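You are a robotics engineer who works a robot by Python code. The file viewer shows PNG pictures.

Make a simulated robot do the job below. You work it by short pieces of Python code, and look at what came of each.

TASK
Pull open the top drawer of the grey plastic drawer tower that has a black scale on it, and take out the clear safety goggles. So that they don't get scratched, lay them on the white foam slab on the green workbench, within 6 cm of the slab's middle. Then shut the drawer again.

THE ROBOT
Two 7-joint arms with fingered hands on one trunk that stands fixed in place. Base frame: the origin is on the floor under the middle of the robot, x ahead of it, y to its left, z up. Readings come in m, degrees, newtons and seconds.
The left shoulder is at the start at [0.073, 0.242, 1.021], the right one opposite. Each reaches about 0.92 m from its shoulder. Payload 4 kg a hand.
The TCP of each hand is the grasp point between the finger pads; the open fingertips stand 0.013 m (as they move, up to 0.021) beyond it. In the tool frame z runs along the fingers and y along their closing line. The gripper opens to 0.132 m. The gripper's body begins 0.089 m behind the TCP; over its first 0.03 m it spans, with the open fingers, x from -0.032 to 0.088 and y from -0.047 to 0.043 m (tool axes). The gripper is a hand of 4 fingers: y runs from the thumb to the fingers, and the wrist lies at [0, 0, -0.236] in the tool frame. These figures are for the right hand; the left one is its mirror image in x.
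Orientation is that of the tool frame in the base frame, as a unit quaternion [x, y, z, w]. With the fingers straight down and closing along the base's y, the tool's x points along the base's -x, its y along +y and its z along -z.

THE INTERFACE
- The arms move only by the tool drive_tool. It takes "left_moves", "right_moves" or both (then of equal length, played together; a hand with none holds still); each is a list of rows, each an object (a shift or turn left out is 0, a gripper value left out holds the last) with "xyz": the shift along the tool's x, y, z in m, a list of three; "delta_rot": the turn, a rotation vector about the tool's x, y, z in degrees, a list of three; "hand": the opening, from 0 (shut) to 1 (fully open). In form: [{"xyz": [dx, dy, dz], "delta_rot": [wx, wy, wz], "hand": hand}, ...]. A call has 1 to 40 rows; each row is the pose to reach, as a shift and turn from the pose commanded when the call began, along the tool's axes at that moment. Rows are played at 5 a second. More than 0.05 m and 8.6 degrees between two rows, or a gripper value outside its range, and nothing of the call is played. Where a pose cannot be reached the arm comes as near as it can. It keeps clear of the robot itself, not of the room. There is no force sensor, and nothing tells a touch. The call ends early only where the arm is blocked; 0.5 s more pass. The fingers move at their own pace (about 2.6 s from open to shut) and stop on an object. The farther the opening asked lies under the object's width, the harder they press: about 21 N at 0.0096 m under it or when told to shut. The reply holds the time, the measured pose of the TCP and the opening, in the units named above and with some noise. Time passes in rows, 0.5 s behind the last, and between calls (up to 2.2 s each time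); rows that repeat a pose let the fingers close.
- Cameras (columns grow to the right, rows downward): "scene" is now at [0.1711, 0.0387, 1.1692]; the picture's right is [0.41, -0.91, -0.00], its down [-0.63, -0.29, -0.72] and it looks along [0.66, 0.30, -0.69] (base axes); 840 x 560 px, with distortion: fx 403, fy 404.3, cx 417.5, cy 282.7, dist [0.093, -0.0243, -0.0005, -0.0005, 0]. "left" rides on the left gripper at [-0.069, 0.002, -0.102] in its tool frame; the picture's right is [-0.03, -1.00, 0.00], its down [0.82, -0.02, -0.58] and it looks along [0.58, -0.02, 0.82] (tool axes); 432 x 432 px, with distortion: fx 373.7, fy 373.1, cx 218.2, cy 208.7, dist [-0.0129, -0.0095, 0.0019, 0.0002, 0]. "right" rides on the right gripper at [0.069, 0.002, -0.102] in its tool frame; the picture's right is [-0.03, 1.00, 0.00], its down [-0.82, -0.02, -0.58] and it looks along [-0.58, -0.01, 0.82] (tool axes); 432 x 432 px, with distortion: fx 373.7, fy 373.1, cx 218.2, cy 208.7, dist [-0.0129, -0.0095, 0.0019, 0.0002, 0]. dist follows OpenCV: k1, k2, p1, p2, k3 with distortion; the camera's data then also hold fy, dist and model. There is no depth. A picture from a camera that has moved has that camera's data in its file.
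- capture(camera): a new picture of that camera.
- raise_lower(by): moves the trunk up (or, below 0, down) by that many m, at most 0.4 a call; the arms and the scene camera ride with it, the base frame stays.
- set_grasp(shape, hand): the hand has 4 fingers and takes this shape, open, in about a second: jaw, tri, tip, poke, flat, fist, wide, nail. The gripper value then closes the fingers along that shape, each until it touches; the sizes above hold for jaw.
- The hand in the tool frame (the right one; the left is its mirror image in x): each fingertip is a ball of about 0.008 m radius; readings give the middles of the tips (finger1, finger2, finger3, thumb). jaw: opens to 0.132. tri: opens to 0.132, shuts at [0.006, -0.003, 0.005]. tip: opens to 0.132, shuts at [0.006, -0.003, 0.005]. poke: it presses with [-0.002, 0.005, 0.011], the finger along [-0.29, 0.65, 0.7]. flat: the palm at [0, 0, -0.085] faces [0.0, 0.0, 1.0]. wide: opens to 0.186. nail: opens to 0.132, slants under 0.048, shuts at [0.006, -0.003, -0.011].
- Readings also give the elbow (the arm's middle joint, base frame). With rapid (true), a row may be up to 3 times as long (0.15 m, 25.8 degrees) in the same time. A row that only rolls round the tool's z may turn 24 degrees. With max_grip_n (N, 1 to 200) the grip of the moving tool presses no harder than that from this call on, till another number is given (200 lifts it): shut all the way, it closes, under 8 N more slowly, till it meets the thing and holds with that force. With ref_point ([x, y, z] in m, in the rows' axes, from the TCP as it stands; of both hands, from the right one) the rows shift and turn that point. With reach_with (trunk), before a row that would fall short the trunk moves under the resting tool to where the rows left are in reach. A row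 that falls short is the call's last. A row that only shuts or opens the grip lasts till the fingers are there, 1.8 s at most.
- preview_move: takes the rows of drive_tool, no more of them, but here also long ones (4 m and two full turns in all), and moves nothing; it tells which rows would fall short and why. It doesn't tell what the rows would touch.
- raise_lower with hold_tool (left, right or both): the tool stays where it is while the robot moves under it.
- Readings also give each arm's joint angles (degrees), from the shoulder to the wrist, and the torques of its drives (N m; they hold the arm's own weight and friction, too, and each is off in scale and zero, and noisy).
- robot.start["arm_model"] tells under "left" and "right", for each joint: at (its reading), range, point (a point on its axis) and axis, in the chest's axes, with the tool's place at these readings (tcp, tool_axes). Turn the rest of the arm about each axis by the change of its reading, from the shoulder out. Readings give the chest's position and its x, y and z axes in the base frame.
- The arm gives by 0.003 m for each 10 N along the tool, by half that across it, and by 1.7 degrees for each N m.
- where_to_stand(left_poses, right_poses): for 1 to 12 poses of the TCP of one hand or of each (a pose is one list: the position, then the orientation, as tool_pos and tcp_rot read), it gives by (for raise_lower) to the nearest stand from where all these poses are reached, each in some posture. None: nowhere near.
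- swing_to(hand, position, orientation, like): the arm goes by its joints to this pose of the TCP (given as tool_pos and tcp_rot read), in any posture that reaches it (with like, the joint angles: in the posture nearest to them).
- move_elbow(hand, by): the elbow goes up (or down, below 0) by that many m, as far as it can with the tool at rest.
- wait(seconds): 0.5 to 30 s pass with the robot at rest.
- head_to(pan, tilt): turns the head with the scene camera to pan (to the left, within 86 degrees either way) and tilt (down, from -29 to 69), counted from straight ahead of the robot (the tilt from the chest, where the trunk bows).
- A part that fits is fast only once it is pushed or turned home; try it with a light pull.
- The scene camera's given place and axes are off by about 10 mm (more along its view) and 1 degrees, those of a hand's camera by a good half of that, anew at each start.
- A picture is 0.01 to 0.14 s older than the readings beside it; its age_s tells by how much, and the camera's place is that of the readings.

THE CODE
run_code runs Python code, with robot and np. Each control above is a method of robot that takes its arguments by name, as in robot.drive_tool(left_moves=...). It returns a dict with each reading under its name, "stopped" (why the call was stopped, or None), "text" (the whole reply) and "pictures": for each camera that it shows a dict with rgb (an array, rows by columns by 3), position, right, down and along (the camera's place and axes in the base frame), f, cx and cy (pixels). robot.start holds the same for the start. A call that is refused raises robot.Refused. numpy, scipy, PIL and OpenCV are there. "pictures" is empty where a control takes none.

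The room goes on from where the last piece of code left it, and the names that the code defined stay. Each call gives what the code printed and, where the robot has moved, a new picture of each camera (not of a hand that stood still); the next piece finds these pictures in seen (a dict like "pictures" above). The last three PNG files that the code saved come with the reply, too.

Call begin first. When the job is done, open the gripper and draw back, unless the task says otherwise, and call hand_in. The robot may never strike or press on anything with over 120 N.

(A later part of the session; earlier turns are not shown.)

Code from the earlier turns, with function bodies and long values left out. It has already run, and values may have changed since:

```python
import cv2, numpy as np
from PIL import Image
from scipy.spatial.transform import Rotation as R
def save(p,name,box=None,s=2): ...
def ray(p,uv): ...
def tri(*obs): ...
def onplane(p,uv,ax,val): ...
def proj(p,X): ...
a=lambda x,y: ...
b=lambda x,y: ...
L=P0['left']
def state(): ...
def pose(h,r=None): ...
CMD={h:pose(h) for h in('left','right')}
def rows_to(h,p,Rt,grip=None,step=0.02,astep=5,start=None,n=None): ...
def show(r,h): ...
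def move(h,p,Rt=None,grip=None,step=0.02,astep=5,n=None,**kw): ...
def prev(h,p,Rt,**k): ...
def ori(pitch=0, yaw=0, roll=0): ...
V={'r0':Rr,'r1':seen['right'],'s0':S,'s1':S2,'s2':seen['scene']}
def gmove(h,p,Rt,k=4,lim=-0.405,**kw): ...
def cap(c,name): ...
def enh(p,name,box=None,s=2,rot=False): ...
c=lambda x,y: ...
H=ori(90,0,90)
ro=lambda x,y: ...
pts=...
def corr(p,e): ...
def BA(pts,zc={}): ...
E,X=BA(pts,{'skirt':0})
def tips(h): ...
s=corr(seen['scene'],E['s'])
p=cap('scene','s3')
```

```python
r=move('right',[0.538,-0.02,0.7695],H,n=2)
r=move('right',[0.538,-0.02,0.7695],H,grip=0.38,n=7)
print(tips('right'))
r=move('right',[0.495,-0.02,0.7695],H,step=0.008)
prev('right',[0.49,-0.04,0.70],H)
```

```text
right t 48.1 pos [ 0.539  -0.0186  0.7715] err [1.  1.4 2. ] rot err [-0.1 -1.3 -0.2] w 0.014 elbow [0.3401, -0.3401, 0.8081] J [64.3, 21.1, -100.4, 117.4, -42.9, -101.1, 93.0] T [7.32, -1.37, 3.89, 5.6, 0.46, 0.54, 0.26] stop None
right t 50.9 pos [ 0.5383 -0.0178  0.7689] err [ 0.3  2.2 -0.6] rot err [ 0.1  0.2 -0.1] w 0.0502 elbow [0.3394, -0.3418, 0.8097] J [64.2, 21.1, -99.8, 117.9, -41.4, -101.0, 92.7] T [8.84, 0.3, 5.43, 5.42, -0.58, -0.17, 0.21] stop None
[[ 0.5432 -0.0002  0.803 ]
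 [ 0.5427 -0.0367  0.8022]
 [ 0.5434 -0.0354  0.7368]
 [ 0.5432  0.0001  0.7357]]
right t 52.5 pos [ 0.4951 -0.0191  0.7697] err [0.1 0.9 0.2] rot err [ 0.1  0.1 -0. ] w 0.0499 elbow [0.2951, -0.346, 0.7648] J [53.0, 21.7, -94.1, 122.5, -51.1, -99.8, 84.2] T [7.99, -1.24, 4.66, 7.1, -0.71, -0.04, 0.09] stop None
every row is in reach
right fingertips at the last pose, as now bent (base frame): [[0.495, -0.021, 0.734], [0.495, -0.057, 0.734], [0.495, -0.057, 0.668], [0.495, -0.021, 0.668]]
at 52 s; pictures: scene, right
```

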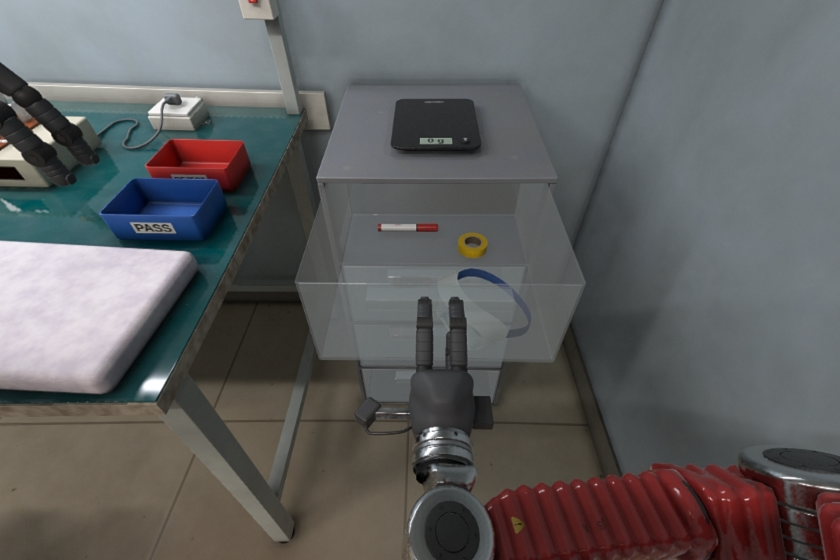

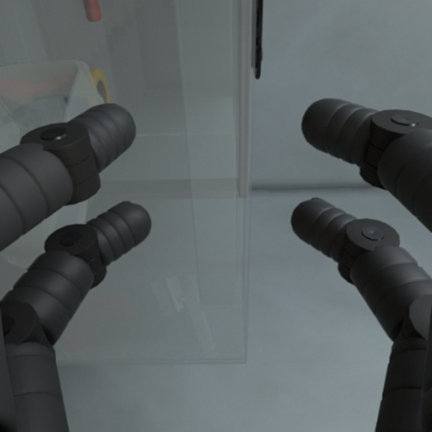

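```python
r=gmove('right',[0.49,-0.01,0.675],H,3,grip=0.8)
G=ori(0,42)
prev('left',[0.64,-0.07,0.90],G)
print(robot.where_to_stand(left_poses=[[0.64,-0.07,0.64]+G.as_quat().tolist(),[0.64,-0.07,0.92]+G.as_quat().tolist(),[0.55,0.52,0.82]+ori(0,42).as_quat().tolist()]))
```

```text
right t 53.3 pos [ 0.4942 -0.0144  0.7378] err [ 0.8667  2.2667 -0.2   ] rot err [ 0.2  0.1 -0.1] w 0.0819 elbow [0.2831, -0.3432, 0.7523] J [50.4, 21.1, -95.3, 117.7, -53.8, -97.9, 87.9] T [6.88, -1.12, 4.18, 7.31, -0.6, 0.05, 0.05] stop None
right t 54.4 pos [ 0.4926 -0.0113  0.707 ] err [0.9333 2.0333 0.5   ] rot err [ 0.2  0.1 -0.1] w 0.1042 elbow [0.2718, -0.3356, 0.7438] J [48.0, 20.5, -96.2, 112.6, -56.0, -96.0, 91.7] T [7.3, -1.33, 3.93, 8.15, -0.65, 0.01, 0.19] stop None
right t 55.1 pos [ 0.4889 -0.0072  0.6757] err [-1.1  2.8  0.7] rot err [0.2 0.1 0.1] w 0.1042 elbow [0.2643, -0.3292, 0.7343] J [46.7, 19.3, -97.8, 107.4, -57.4, -95.2, 95.8] T [7.34, -1.35, 4.15, 7.44, -0.57, -0.09, 0.11] stop None
every row is in reach
left fingertips at the last pose, as now bent (base frame): [[0.604, -0.004, 0.898], [0.577, -0.028, 0.898], [0.676, -0.138, 0.899], [0.703, -0.114, 0.899]]
{'stopped': None, 'text': 'by: None', 'by': None, 'pictures': {}}
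at 55 s; pictures: scene, right
```

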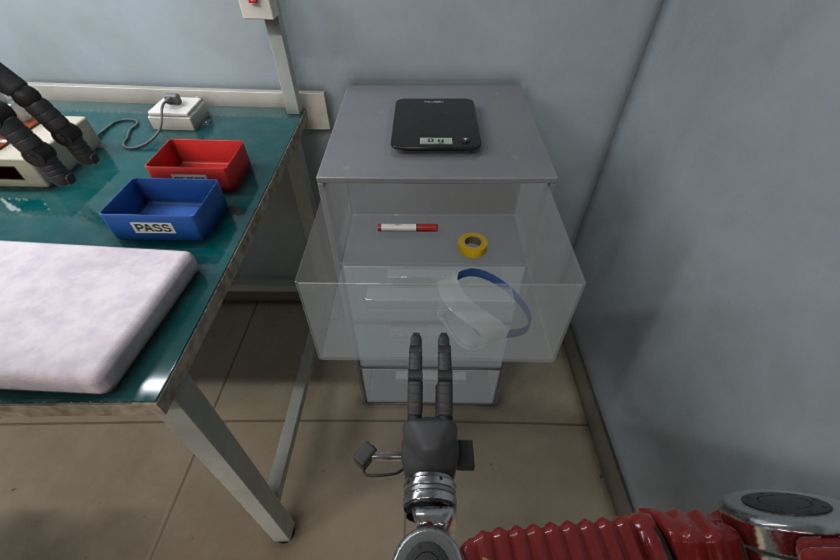

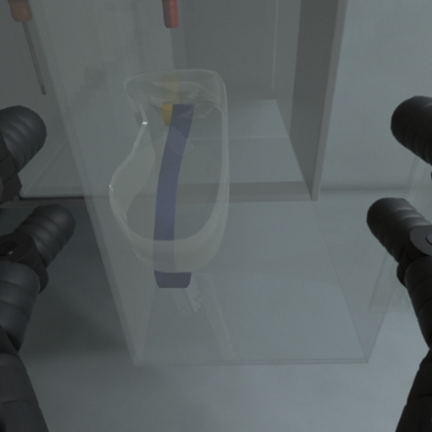

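```python
def wts(h,p,Q):
    return robot.where_to_stand(**{h+'_poses':[list(p)+Q.as_quat().tolist()]})['by']
for name,p,Q in [('grasp',[0.64,-0.07,0.64],G),('above',[0.64,-0.07,0.92],G),('slab',[0.55,0.52,0.82],G),
   ('grasp tilt',[0.64,-0.07,0.64],R.from_euler('x',-12,degrees=True)*G),('grasp tilt20',[0.64,-0.07,0.64],R.from_euler('x',-20,degrees=True)*G),('grasp180',[0.64,-0.07,0.64],ori(0,-138))]:
    print(name,wts('left',p,Q),Q.as_matrix()[:,2])
def prevpath(h,wps,step=0.04,astep=8):
    # multi waypoint preview
    p0,R0=CMD[h]; rows=[]
    for p,Q in wps:
        rows.append({'xyz':R0.inv().apply(np.array(p)-p0).tolist(),'delta_rot':(R0.inv()*Q).as_rotvec(degrees=True).tolist()})
    print(robot.preview_move(**{h+'_moves':rows})['text'])
prevpath('left',[([0.64,-0.07,0.90],G),([0.64,-0.07,0.8],G),([0.64,-0.07,0.72],G),([0.64,-0.07,0.68],G),([0.64,-0.07,0.64],G)])
```

```text
grasp -0.2 [ 0.  0. -1.]
above None [ 0.  0. -1.]
slab -0.1 [ 0.  0. -1.]
grasp tilt -0.2 [ 0.     -0.2079 -0.9781]
grasp tilt20 -0.2 [ 0.     -0.342  -0.9397]
grasp180 -0.2 [ 0.  0. -1.]
every row is in reach
left fingertips at the last pose, as now bent (base frame): [[0.605, -0.005, 0.638], [0.578, -0.029, 0.638], [0.677, -0.139, 0.639], [0.704, -0.115, 0.639]]
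at 55 s; pictures: scene
```

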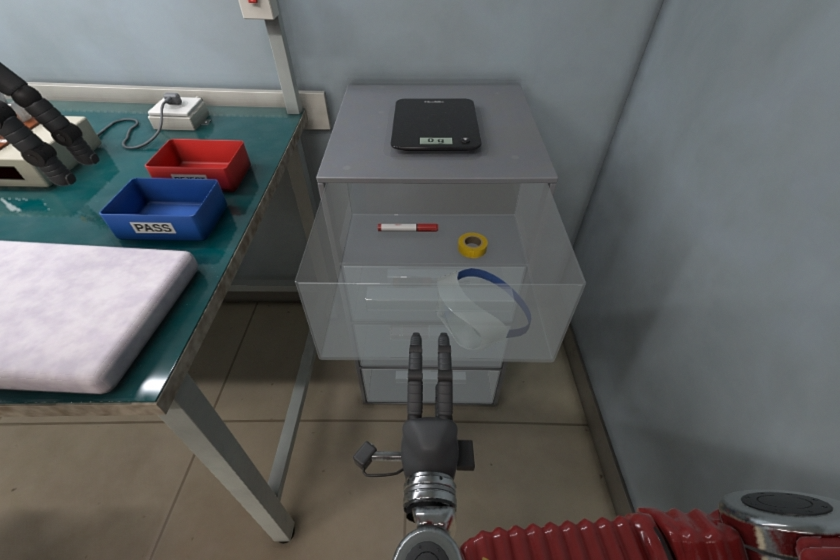

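```python
V['l0']=L
r=move('left',[0.63,0.47,0.95],ori(8,0),step=0.025)
p=cap('left','l1'); save(p,'a.png',None,2)
r=move('left',[0.64,0.22,0.93],ori(0,-50),step=0.025)
p=cap('left','l2'); save(p,'b.png',None,2)
robot.head_to(pan=45,tilt=40)
p=cap('scene','s4'); save(p,'c.png',None,1.5)
```

```text
left t 57.4 pos [0.6302 0.4707 0.9502] err [0.2 0.7 0.2] rot err [-0.3  0.1 -0.3] w 0.1318 elbow [0.2908, 0.5174, 1.0815] J [115.4, 55.9, -84.1, 69.5, -90.4, 101.1, -76.4] T [21.54, -3.7, 10.46, -0.25, -0.28, -0.07, 0.13] stop None
left t 60.1 pos [0.6377 0.2188 0.9317] err [-2.3 -1.2  1.7] rot err [-0.2  0.2 -0.1] w 0.1318 elbow [0.38, 0.4057, 1.0872] J [113.7, 32.3, -84.6, 72.6, -83.5, 104.0, -98.5] T [25.03, -0.98, 11.29, -1.12, -0.15, -0.05, 0.13] stop None
at 62 s; pictures: scene, left, a.png, b.png, c.png
```

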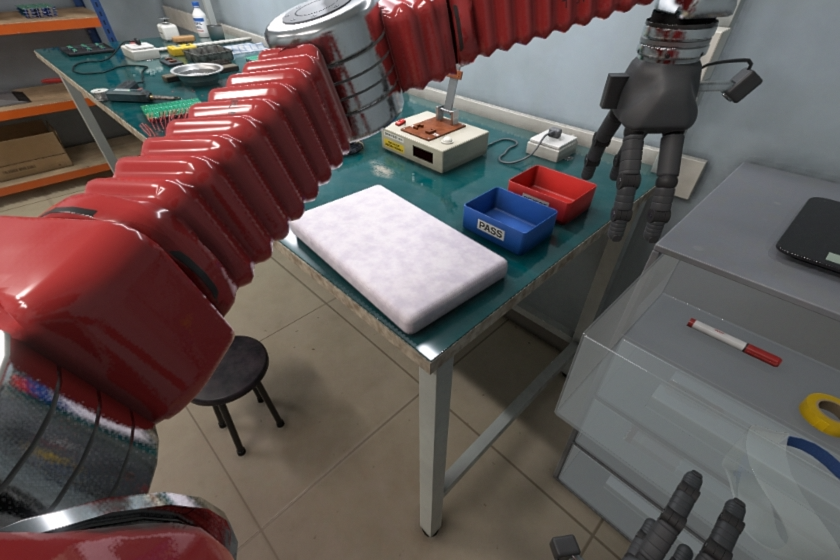

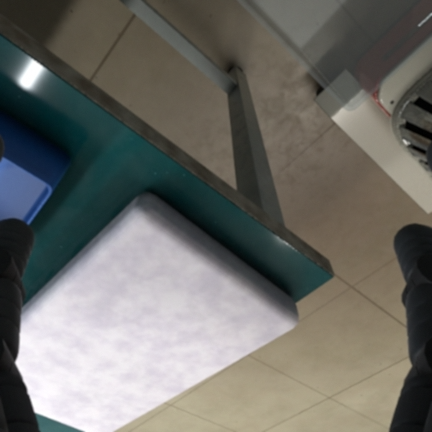

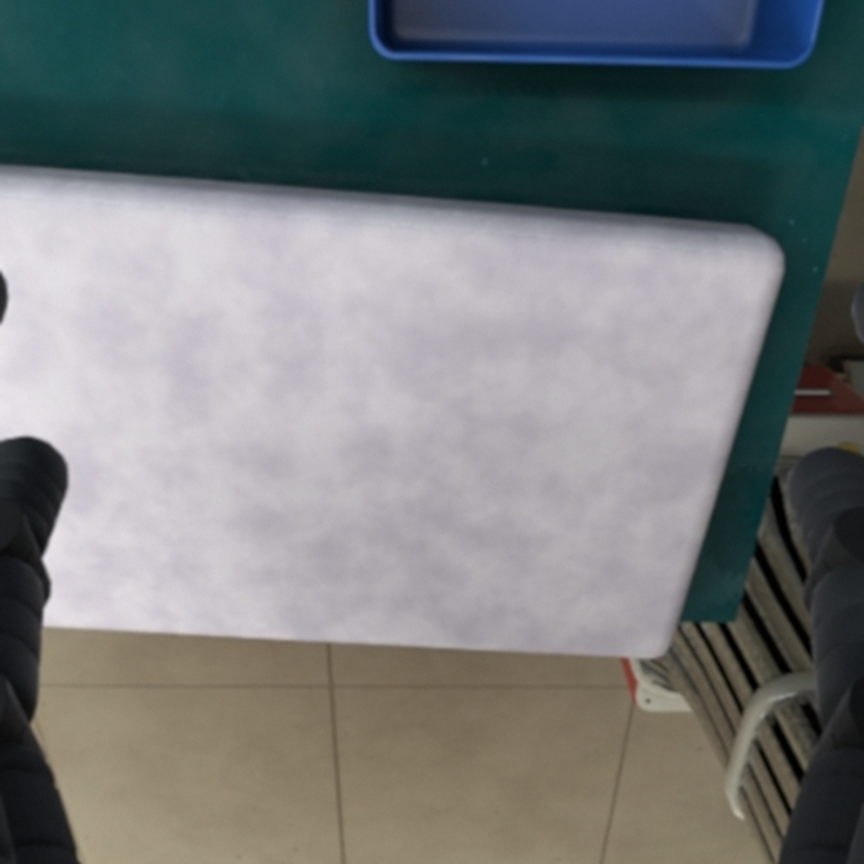

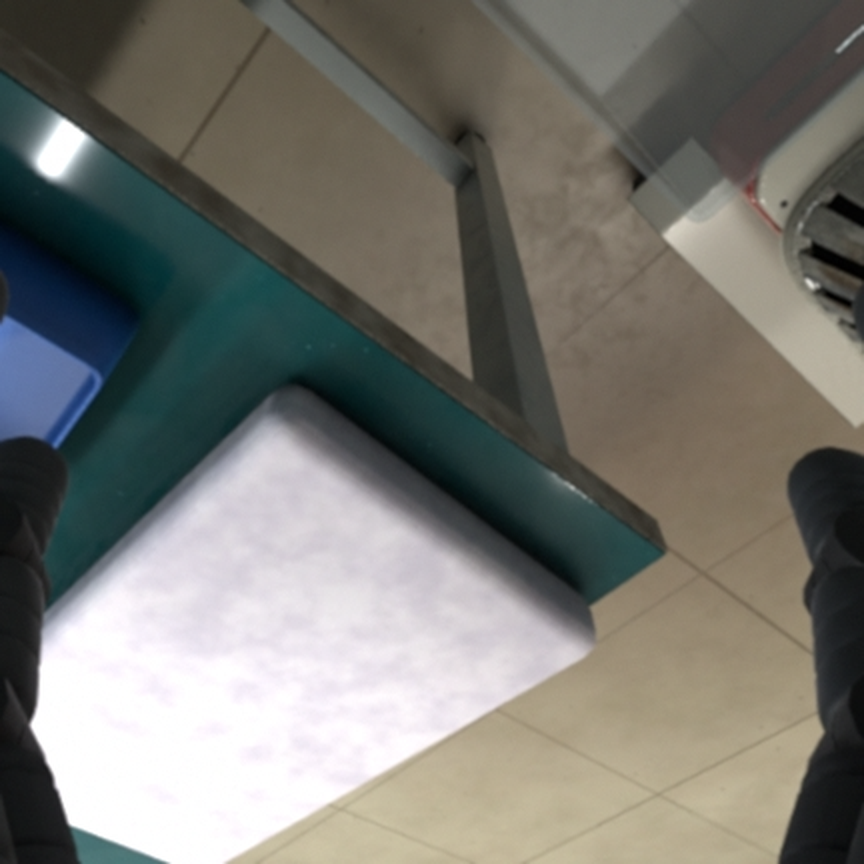

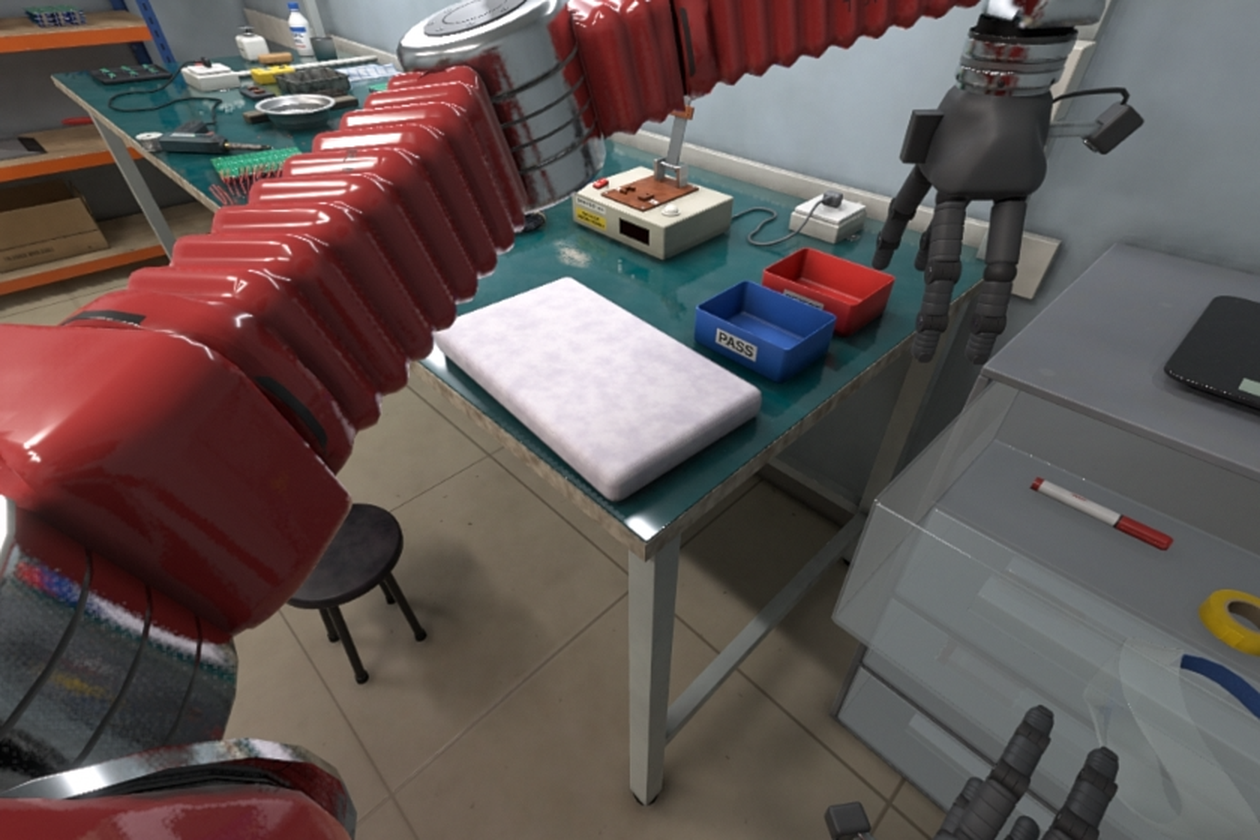

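```python
robot.head_to(pan=0,tilt=45)
r=move('left',[0.66,0.06,0.89],ori(0,42),step=0.02,astep=6)
p=cap('left','l3'); enh(p,'a.png',None,2.5)
r=move('left',[0.65,-0.05,0.84],ori(0,42),step=0.02,astep=6)
p=cap('left','l4'); enh(p,'b.png',None,2.5)
print(r['chest position'],r['right_tool_pos'],r['right_elbow'])
```

```text
left t 66.7 pos [0.6607 0.0588 0.8943] err [ 0.7 -1.2  4.3] rot err [-0.1  0.1 -0.1] w 0.1318 elbow [0.4207, 0.28, 1.0856] J [111.3, 10.9, -88.5, 58.4, -83.5, 97.6, 0.0] T [26.85, 0.63, 9.97, -1.68, -0.15, 0.04, 0.11] stop None
left t 68.5 pos [ 0.649  -0.0506  0.8424] err [-1.  -0.6  2.4] rot err [-0.3  0.  -0.2] w 0.1318 elbow [0.4223, 0.1852, 1.0597] J [107.3, -4.5, -90.0, 46.5, -85.5, 93.4, 2.9] T [28.71, 1.41, 8.22, -0.72, -0.34, -0.05, 0.19] stop None
[0.0528, -0.0002, 1.0266] [0.4895, -0.0097, 0.6756] [0.2684, -0.332, 0.7431]
at 68 s; pictures: scene, left, a.png, b.png
```

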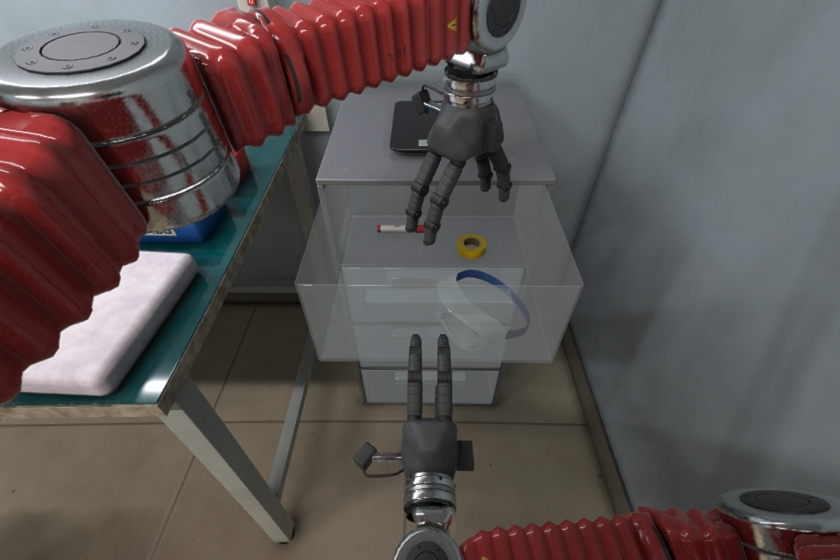

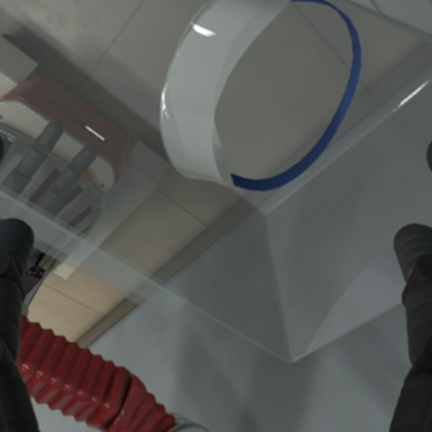

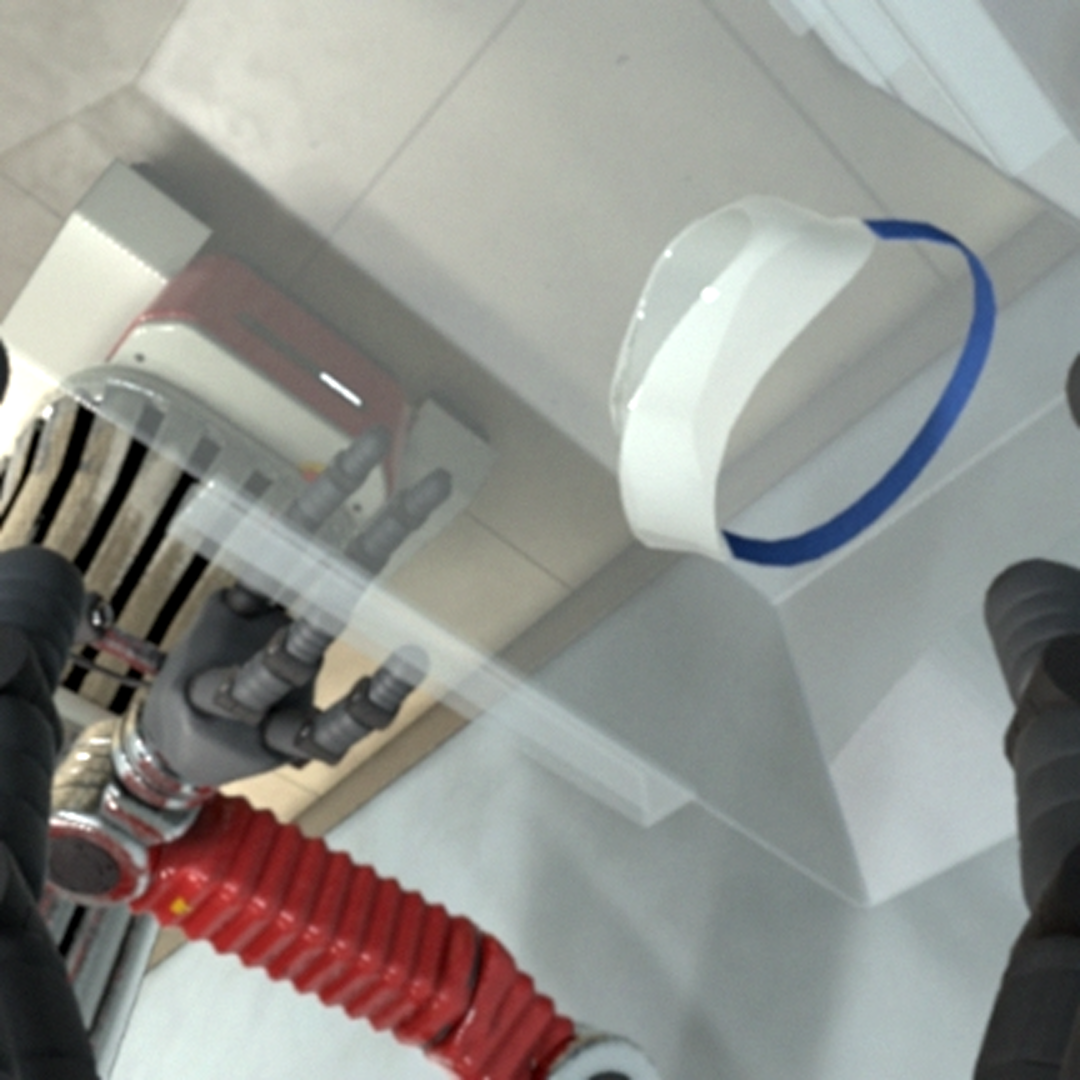

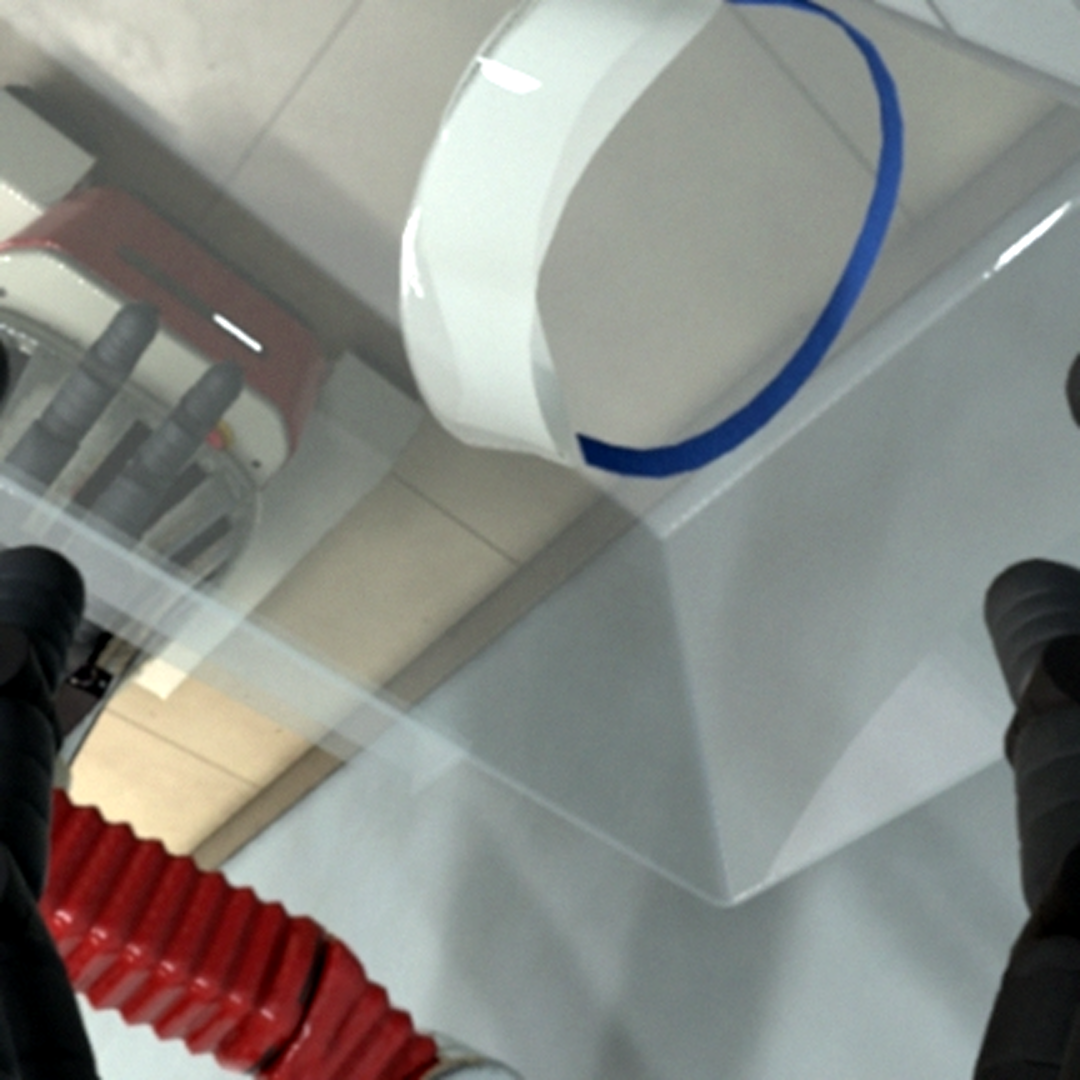

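```python
r=move('left',[0.66,-0.06,0.84],ori(25,42),step=0.02,astep=5)
p=cap('left','l5'); enh(p,'a.png',None,2.5)
p=cap('right','r10'); enh(p,'b.png',None,2.5)
p=cap('scene','s5'); enh(p,'c.png',(400,240,600,380),6)
```

```text
left t 70.4 pos [ 0.6594 -0.0611  0.8441] err [-0.6 -1.1  4.1] rot err [-0.   0.1  0. ] w 0.1318 elbow [0.4095, 0.1505, 1.0801] J [111.5, -10.4, -100.8, 54.1, -98.8, 92.3, 15.4] T [25.79, 2.29, 8.27, -2.54, -0.77, 0.03, 0.13] stop None
at 70 s; pictures: scene, left, a.png, b.png, c.png
```

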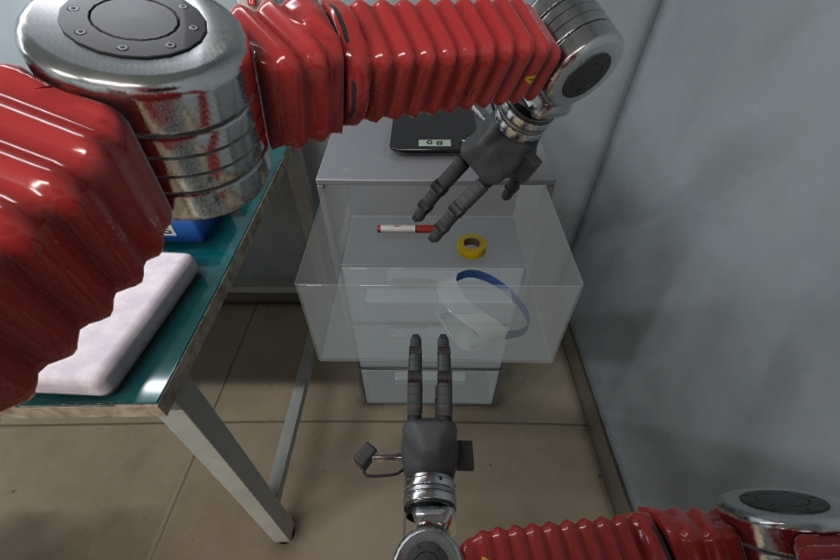

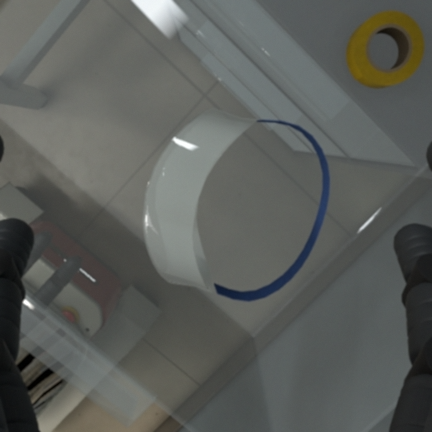

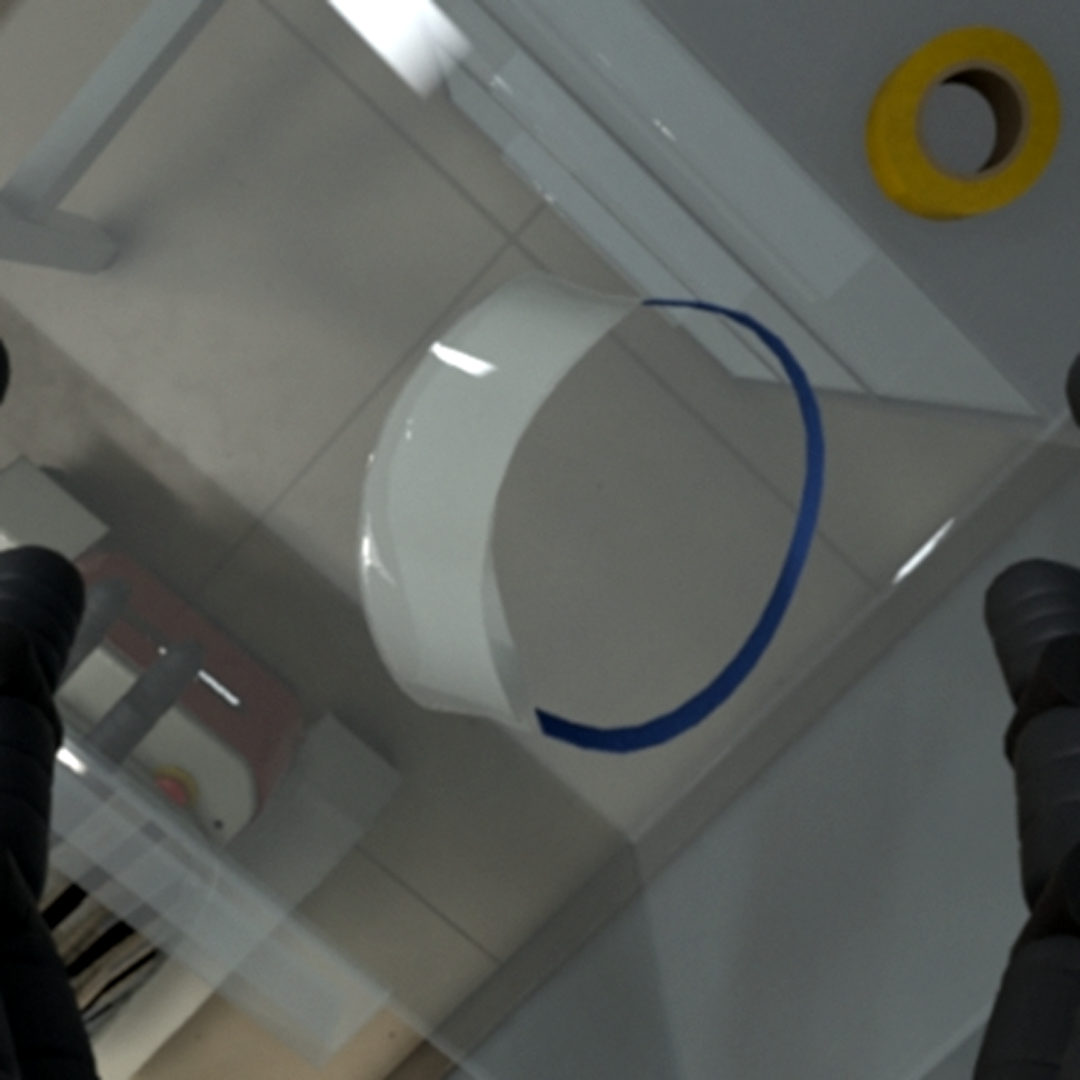

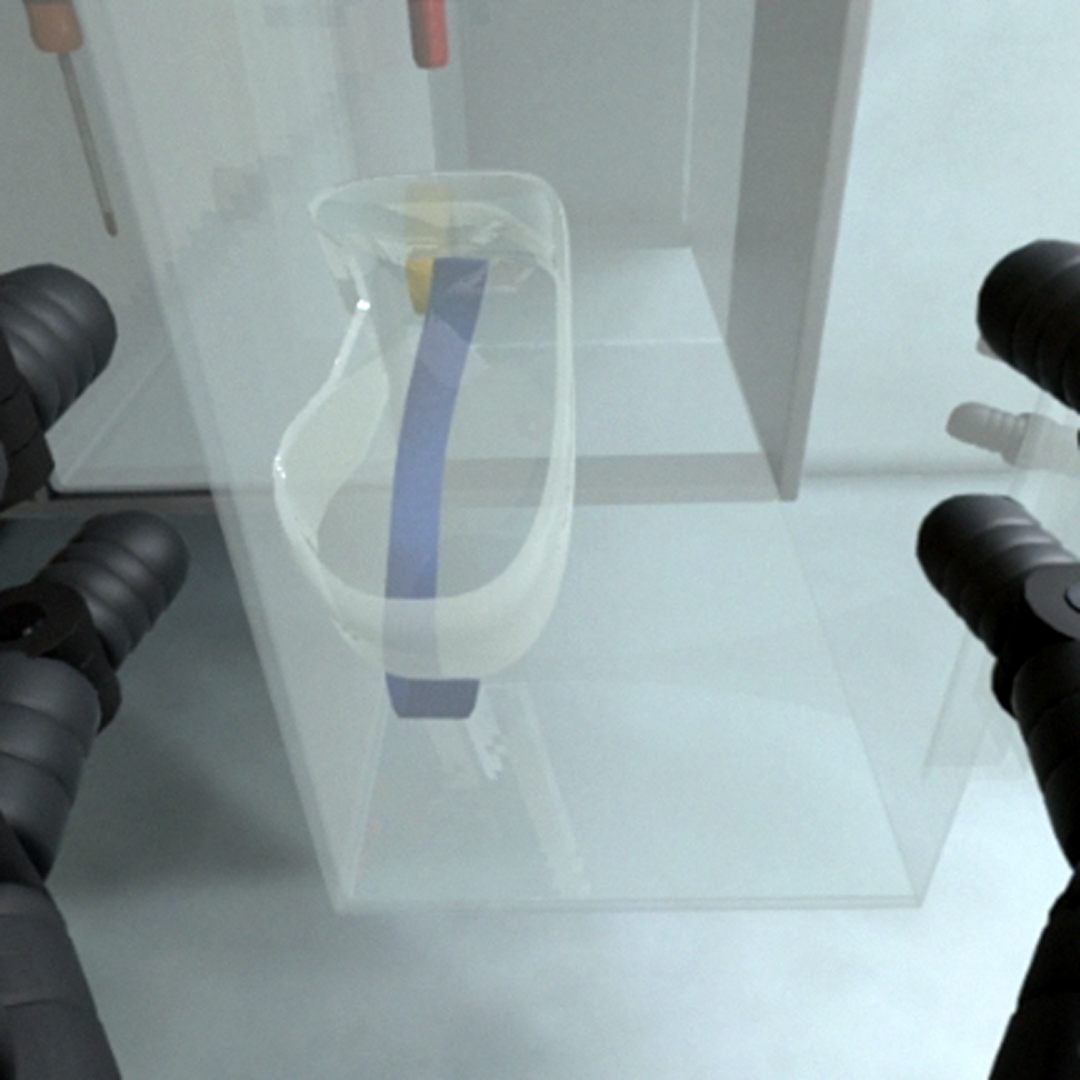

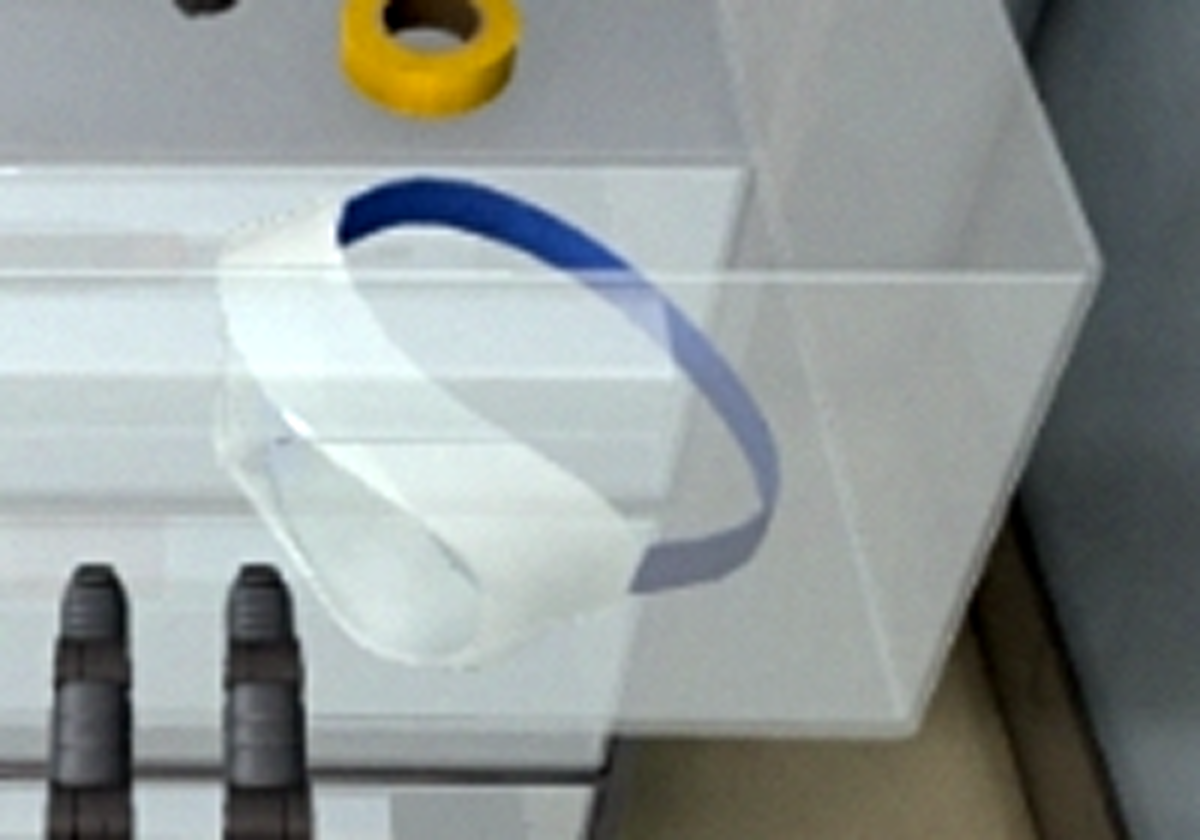

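```python
d6=lambda x,y:(400+x/6,240+y/6)
pts.update({
'oTR':[('l3',b(870,907)),('l4',b(729,905)),('r10',b(922,905)),('s5',d6(1100,268))],
'oBR':[('l3',b(777,603)),('l4',b(665,535)),('l5',b(635,843)),('r10',b(340,905)),('s5',d6(914,730))],
'sNT':[('l3',b(735,556)),('l4',b(587,463)),('l5',b(543,732)),('s5',d6(648,548))],
'sNB':[('l3',b(723,531)),('l4',b(578,433)),('l5',b(536,708)),('s5',d6(632,594))],
'sFT':[('l3',b(880,238)),('l5',b(643,303)),('r10',b(488,260)),('s5',d6(345,202))],
'sFB':[('l3',b(863,221)),('l5',b(643,301)),('r10',b(433,258)),('s5',d6(340,247))],
'bench':[('l0',(311,172)),('l1',(369,310.5)),('l2',(333,274)),('s0',(317,345)),('s4',(430,360.7))],
'ohFTR':[('l3',b(647,826)),('l4',b(415,793)),('l5',b(322,1063))],
})
E,X=BA(pts,{'skirt':0})
```

```text
r [-1.0637 -0.1876 -0.0225] [0.0882 1.2631 3.2955]
s [-0.0085 -0.7003 -0.2631] [ -2.3112   2.8087 -12.9293]
l [ 0.1955 -0.2911  0.2994] [2.7785 0.1563 0.7344]
hFBR [ 0.7726 -0.1187  0.7584] [('r0', 1.0), ('r2', 0.5), ('r3', 0.4), ('r4', 1.2), ('r6', 0.5)]
hFTR [ 0.7723 -0.1183  0.7799] [('r0', 0.2), ('r2', 0.9), ('r3', 0.6), ('s0', 0.5)]
hFBL [0.7735 0.0772 0.7579] [('r0', 0.1), ('r2', 0.3), ('r3', 0.4), ('r4', 0.2), ('s0', 0.1)]
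hFTL [0.7723 0.0774 0.7809] [('r0', 2.0), ('r2', 0.3), ('r3', 0.8), ('r4', 0.3), ('s0', 0.3)]
hBTL [0.7985 0.077  0.7821] [('r3', 1.3), ('r4', 0.6), ('r2', 4.6)]
dBR [ 0.797  -0.217   0.6015] [('r0', 1.0), ('r2', 0.9), ('r3', 1.8), ('r4', 1.0), ('r6', 0.9), ('s0', 0.9)]
dBL [0.7976 0.1757 0.6034] [('r0', 1.2), ('r2', 0.8), ('s0', 1.6)]
dTR [ 0.7966 -0.2162  0.7879] [('r0', 1.1), ('r4', 0.2), ('r6', 1.0), ('s0', 0.2)]
TFR [ 0.7952 -0.228   0.8   ] [('r0', 0.4), ('r1', 2.0), ('r4', 0.4), ('r6', 0.5), ('s0', 0.7), ('s2', 1.0)]
btn [ 0.8957 -0.0751  0.8212] [('r0', 0.2), ('r1', 0.4), ('r2', 0.1), ('r3', 0.9), ('s0', 0.8), ('s2', 0.5)]
BFR [ 0.8033 -0.2271 -0.0031] [('r0', 0.7), ('s0', 0.4), ('s2', 0.4), ('r1', 0.4)]
BFL [0.8005 0.1822 0.0051] [('r0', 0.2), ('s0', 0.8), ('s2', 1.2)]
h2FTR [ 0.7716 -0.1179  0.5834] [('r0', 0.6), ('r2', 0.9), ('r3', 0.3), ('r4', 1.6)]
skirt [ 1.2328 -0.4912  0.0001] [('r0', 0.7), ('s1', 0.2), ('r1', 0.4)]
oTR [ 0.5557 -0.2146  0.7852] [('l3', 0.8), ('l4', 0.6), ('r10', 1.7), ('s5', 0.1)]
oBR [ 0.5568 -0.2141  0.6025] [('l3', 0.2), ('l4', 0.5), ('l5', 1.2), ('r10', 0.6), ('s5', 0.6)]
sNT [ 0.5806 -0.1387  0.6509] [('l3', 0.3), ('l4', 0.3), ('l5', 0.5), ('s5', 0.3)]
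sNB [ 0.5797 -0.1361  0.6314] [('l3', 0.3), ('l4', 0.5), ('l5', 0.2), ('s5', 0.4)]
sFT [ 0.7134 -0.0622  0.6515] [('l3', 2.0), ('l5', 2.8), ('r10', 0.5), ('s5', 1.2)]
sFB [ 0.7145 -0.0617  0.6319] [('l3', 0.9), ('l5', 0.4), ('r10', 0.9), ('s5', 1.0)]
bench [0.4008 0.3008 0.7482] [('l0', 1.0), ('l1', 1.0), ('l2', 1.7), ('s0', 1.3), ('s4', 1.8)]
ohFTR [ 0.5276 -0.1193  0.7795] [('l3', 0.3), ('l4', 0.1), ('l5', 0.0)]
at 70 s; pictures: none, as the robot has not moved
```

```python
def C(n): return corr(V[n],E[n[0]])
def ortho(p,z,xr,yr,res=0.00025,grid=0.02,gain=True):
    xs=np.arange(xr[1],xr[0],-res); ys=np.arange(yr[1],yr[0],-res)
    XX,YY=np.meshgrid(xs,ys,indexing='ij'); Pw=np.stack([XX.ravel(),YY.ravel(),np.full(XX.size,z)],1)-p['position']
    cx_,cy_,cz_=Pw@p['right'],Pw@p['down'],Pw@p['along']; u=cx_/cz_; v=cy_/cz_; r2=u*u+v*v; k1,k2,p1,p2,k3=p['dist']
    f=1+k1*r2+k2*r2**2+k3*r2**3
    U=(u*f+2*p1*u*v+p2*(r2+2*u*u))*p['f']+p['cx']; W=(v*f+p1*(r2+2*v*v)+2*p2*u*v)*p['fy']+p['cy']
    im=cv2.remap(p['rgb'],U.reshape(XX.shape).astype(np.float32),W.reshape(XX.shape).astype(np.float32),cv2.INTER_CUBIC)
    if gain: im=np.clip(im.astype(float)*255/np.percentile(im,99.5),0,255).astype(np.uint8)
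    im=np.ascontiguousarray(im)
    for x in np.arange(np.ceil(xr[0]/grid)*grid,xr[1],grid):
        i=int((xr[1]-x)/res); cv2.line(im,(0,i),(im.shape[1],i),(255,80,80),1); cv2.putText(im,'%.2f'%x,(2,i-2),0,0.45,(255,255,0),1)
    for y in np.arange(np.ceil(yr[0]/grid)*grid,yr[1],grid):
        j=int((yr[1]-y)/res); cv2.line(im,(j,0),(j,im.shape[0]),(255,80,80),1); cv2.putText(im,'%.2f'%y,(j+2,12),0,0.45,(255,255,0),1)
    return im
for z in (0.665,0.675,0.685):
    pass
ims=[ortho(C(n),0.675,(0.55,0.75),(-0.2,0.0),0.0003) for n in('l5','l3','l4','s5')]
Image.fromarray(np.vstack([np.hstack(ims[:2]),np.hstack(ims[2:])])).save('a.png')
ims=[ortho(C(n),0.778,(0.36,0.70),(0.26,0.78),0.0008,0.04,False) for n in('s0','l1','l2','s4')]
Image.fromarray(np.vstack([np.hstack(ims[:2]),np.hstack(ims[2:])])).save('b.png')
# top of the goggles seen from the side
for uv in [b(573,450),b(568,230),b(275,480)]:
    o,d=ray(C('r10'),uv); print([ (o+d*t).round(3) for t in (0.22,0.26,0.30)])
```

```text
[array([ 0.577, -0.058,  0.68 ]), array([ 0.611, -0.079,  0.68 ]), array([ 0.645, -0.1  ,  0.68 ])]
[array([ 0.598, -0.013,  0.68 ]), array([ 0.636, -0.026,  0.68 ]), array([ 0.674, -0.039,  0.68 ])]
[array([ 0.565, -0.057,  0.612]), array([ 0.597, -0.078,  0.6  ]), array([ 0.629, -0.099,  0.588])]
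at 70 s; pictures: a.png, b.png
```

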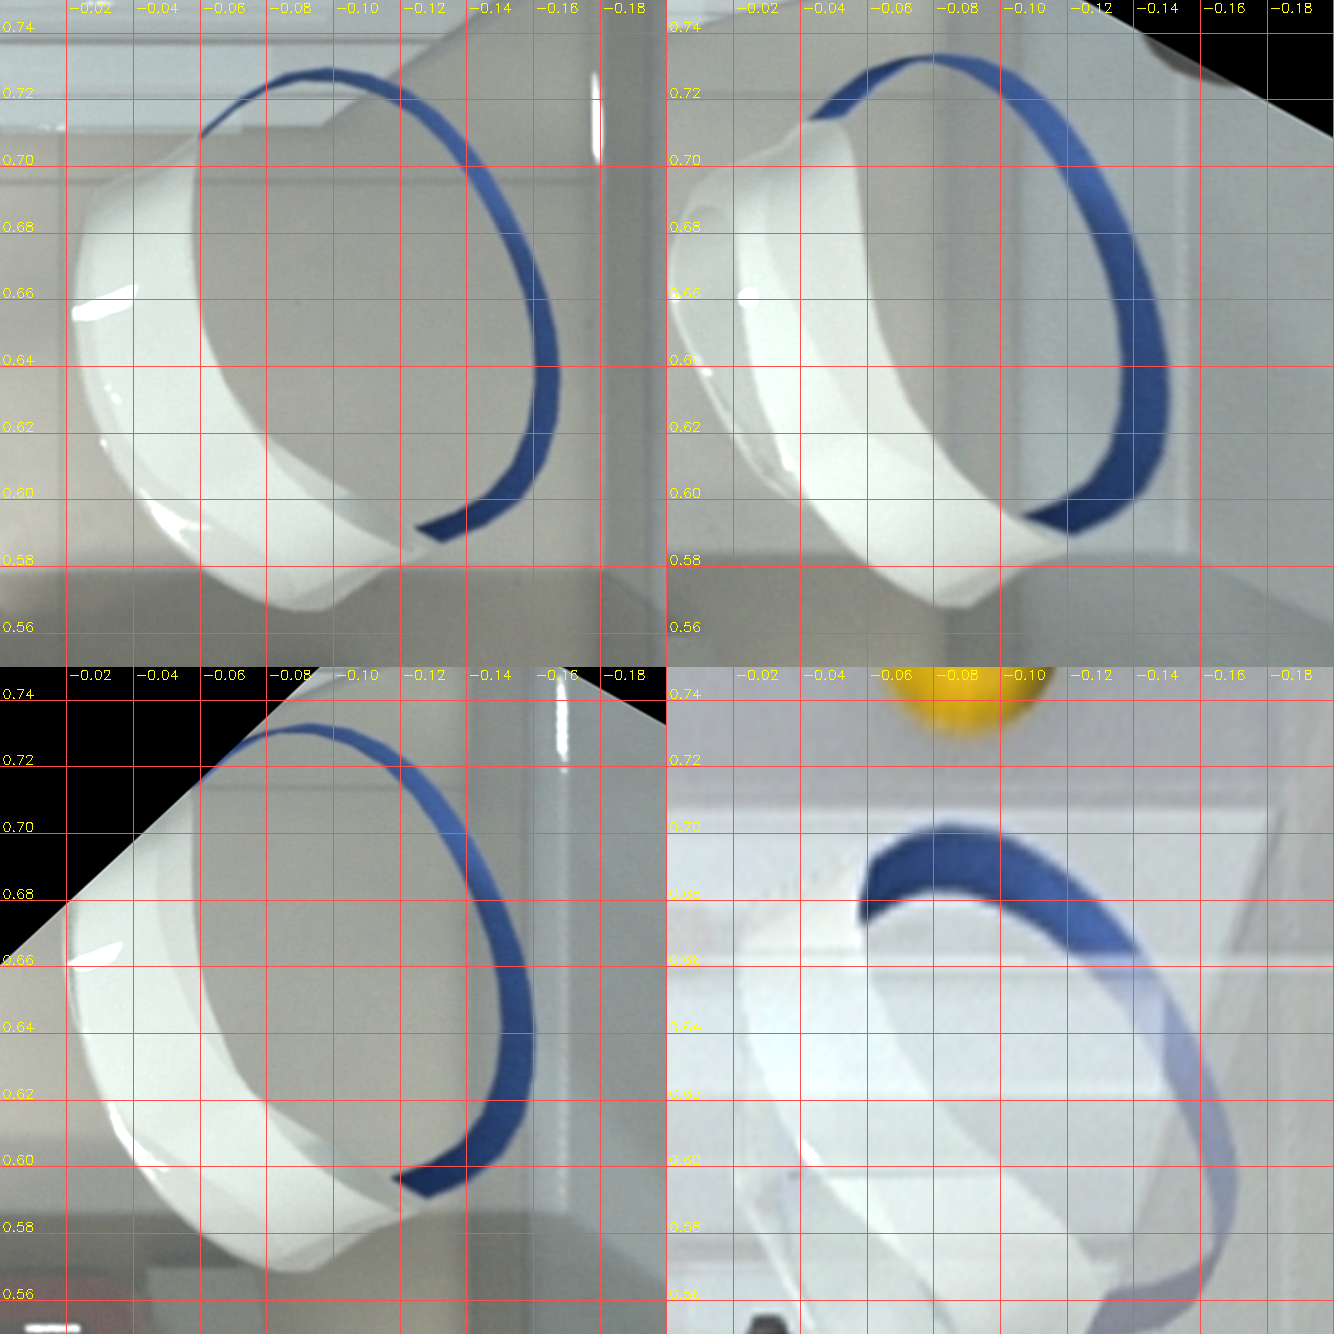

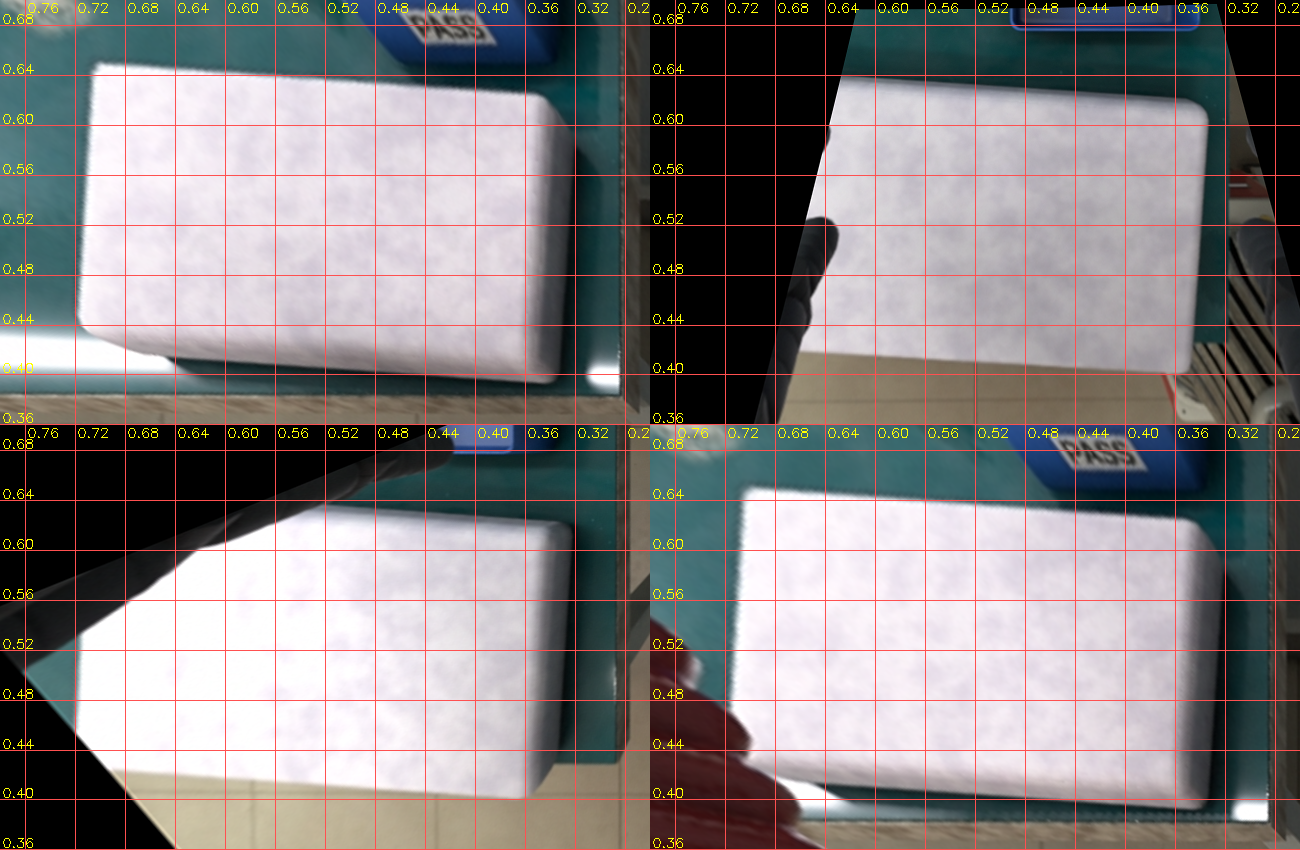

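```python
G=ori(0,20); gp=np.array([0.637,-0.0465,0.677])
r=move('left',[gp[0],gp[1],0.83],G,grip=0.5,step=0.015,astep=4)
r=move('left',[gp[0],gp[1],0.79],G,grip=0.5,step=0.01)
print(tips('left'))
p=cap('left','l6'); enh(p,'a.png',None,2)
```

```text
left t 72.6 pos [ 0.6364 -0.0473  0.8334] err [-0.6 -0.8  3.4] rot err [-0.4 -0.2 -0.1] w 0.0655 elbow [0.4224, 0.2035, 1.0571] J [106.8, -1.3, -90.6, 53.7, -85.4, 92.0, -15.1] T [27.2, 0.76, 9.92, -1.43, -0.27, 0.07, 0.19] stop None
left t 73.9 pos [ 0.6375 -0.0477  0.7933] err [ 0.5 -1.2  3.3] rot err [-0.2 -0.   0. ] w 0.0658 elbow [0.4259, 0.2043, 1.0354] J [103.5, -1.1, -92.2, 54.3, -87.2, 88.9, -14.6] T [26.37, 0.24, 9.66, -0.39, -0.31, -0.06, 0.23] stop None
[[ 0.6407 -0.0043  0.7877]
 [ 0.6067 -0.0165  0.7877]
 [ 0.6339 -0.0906  0.7885]
 [ 0.6684 -0.0793  0.7873]]
at 74 s; pictures: scene, left, a.png
```

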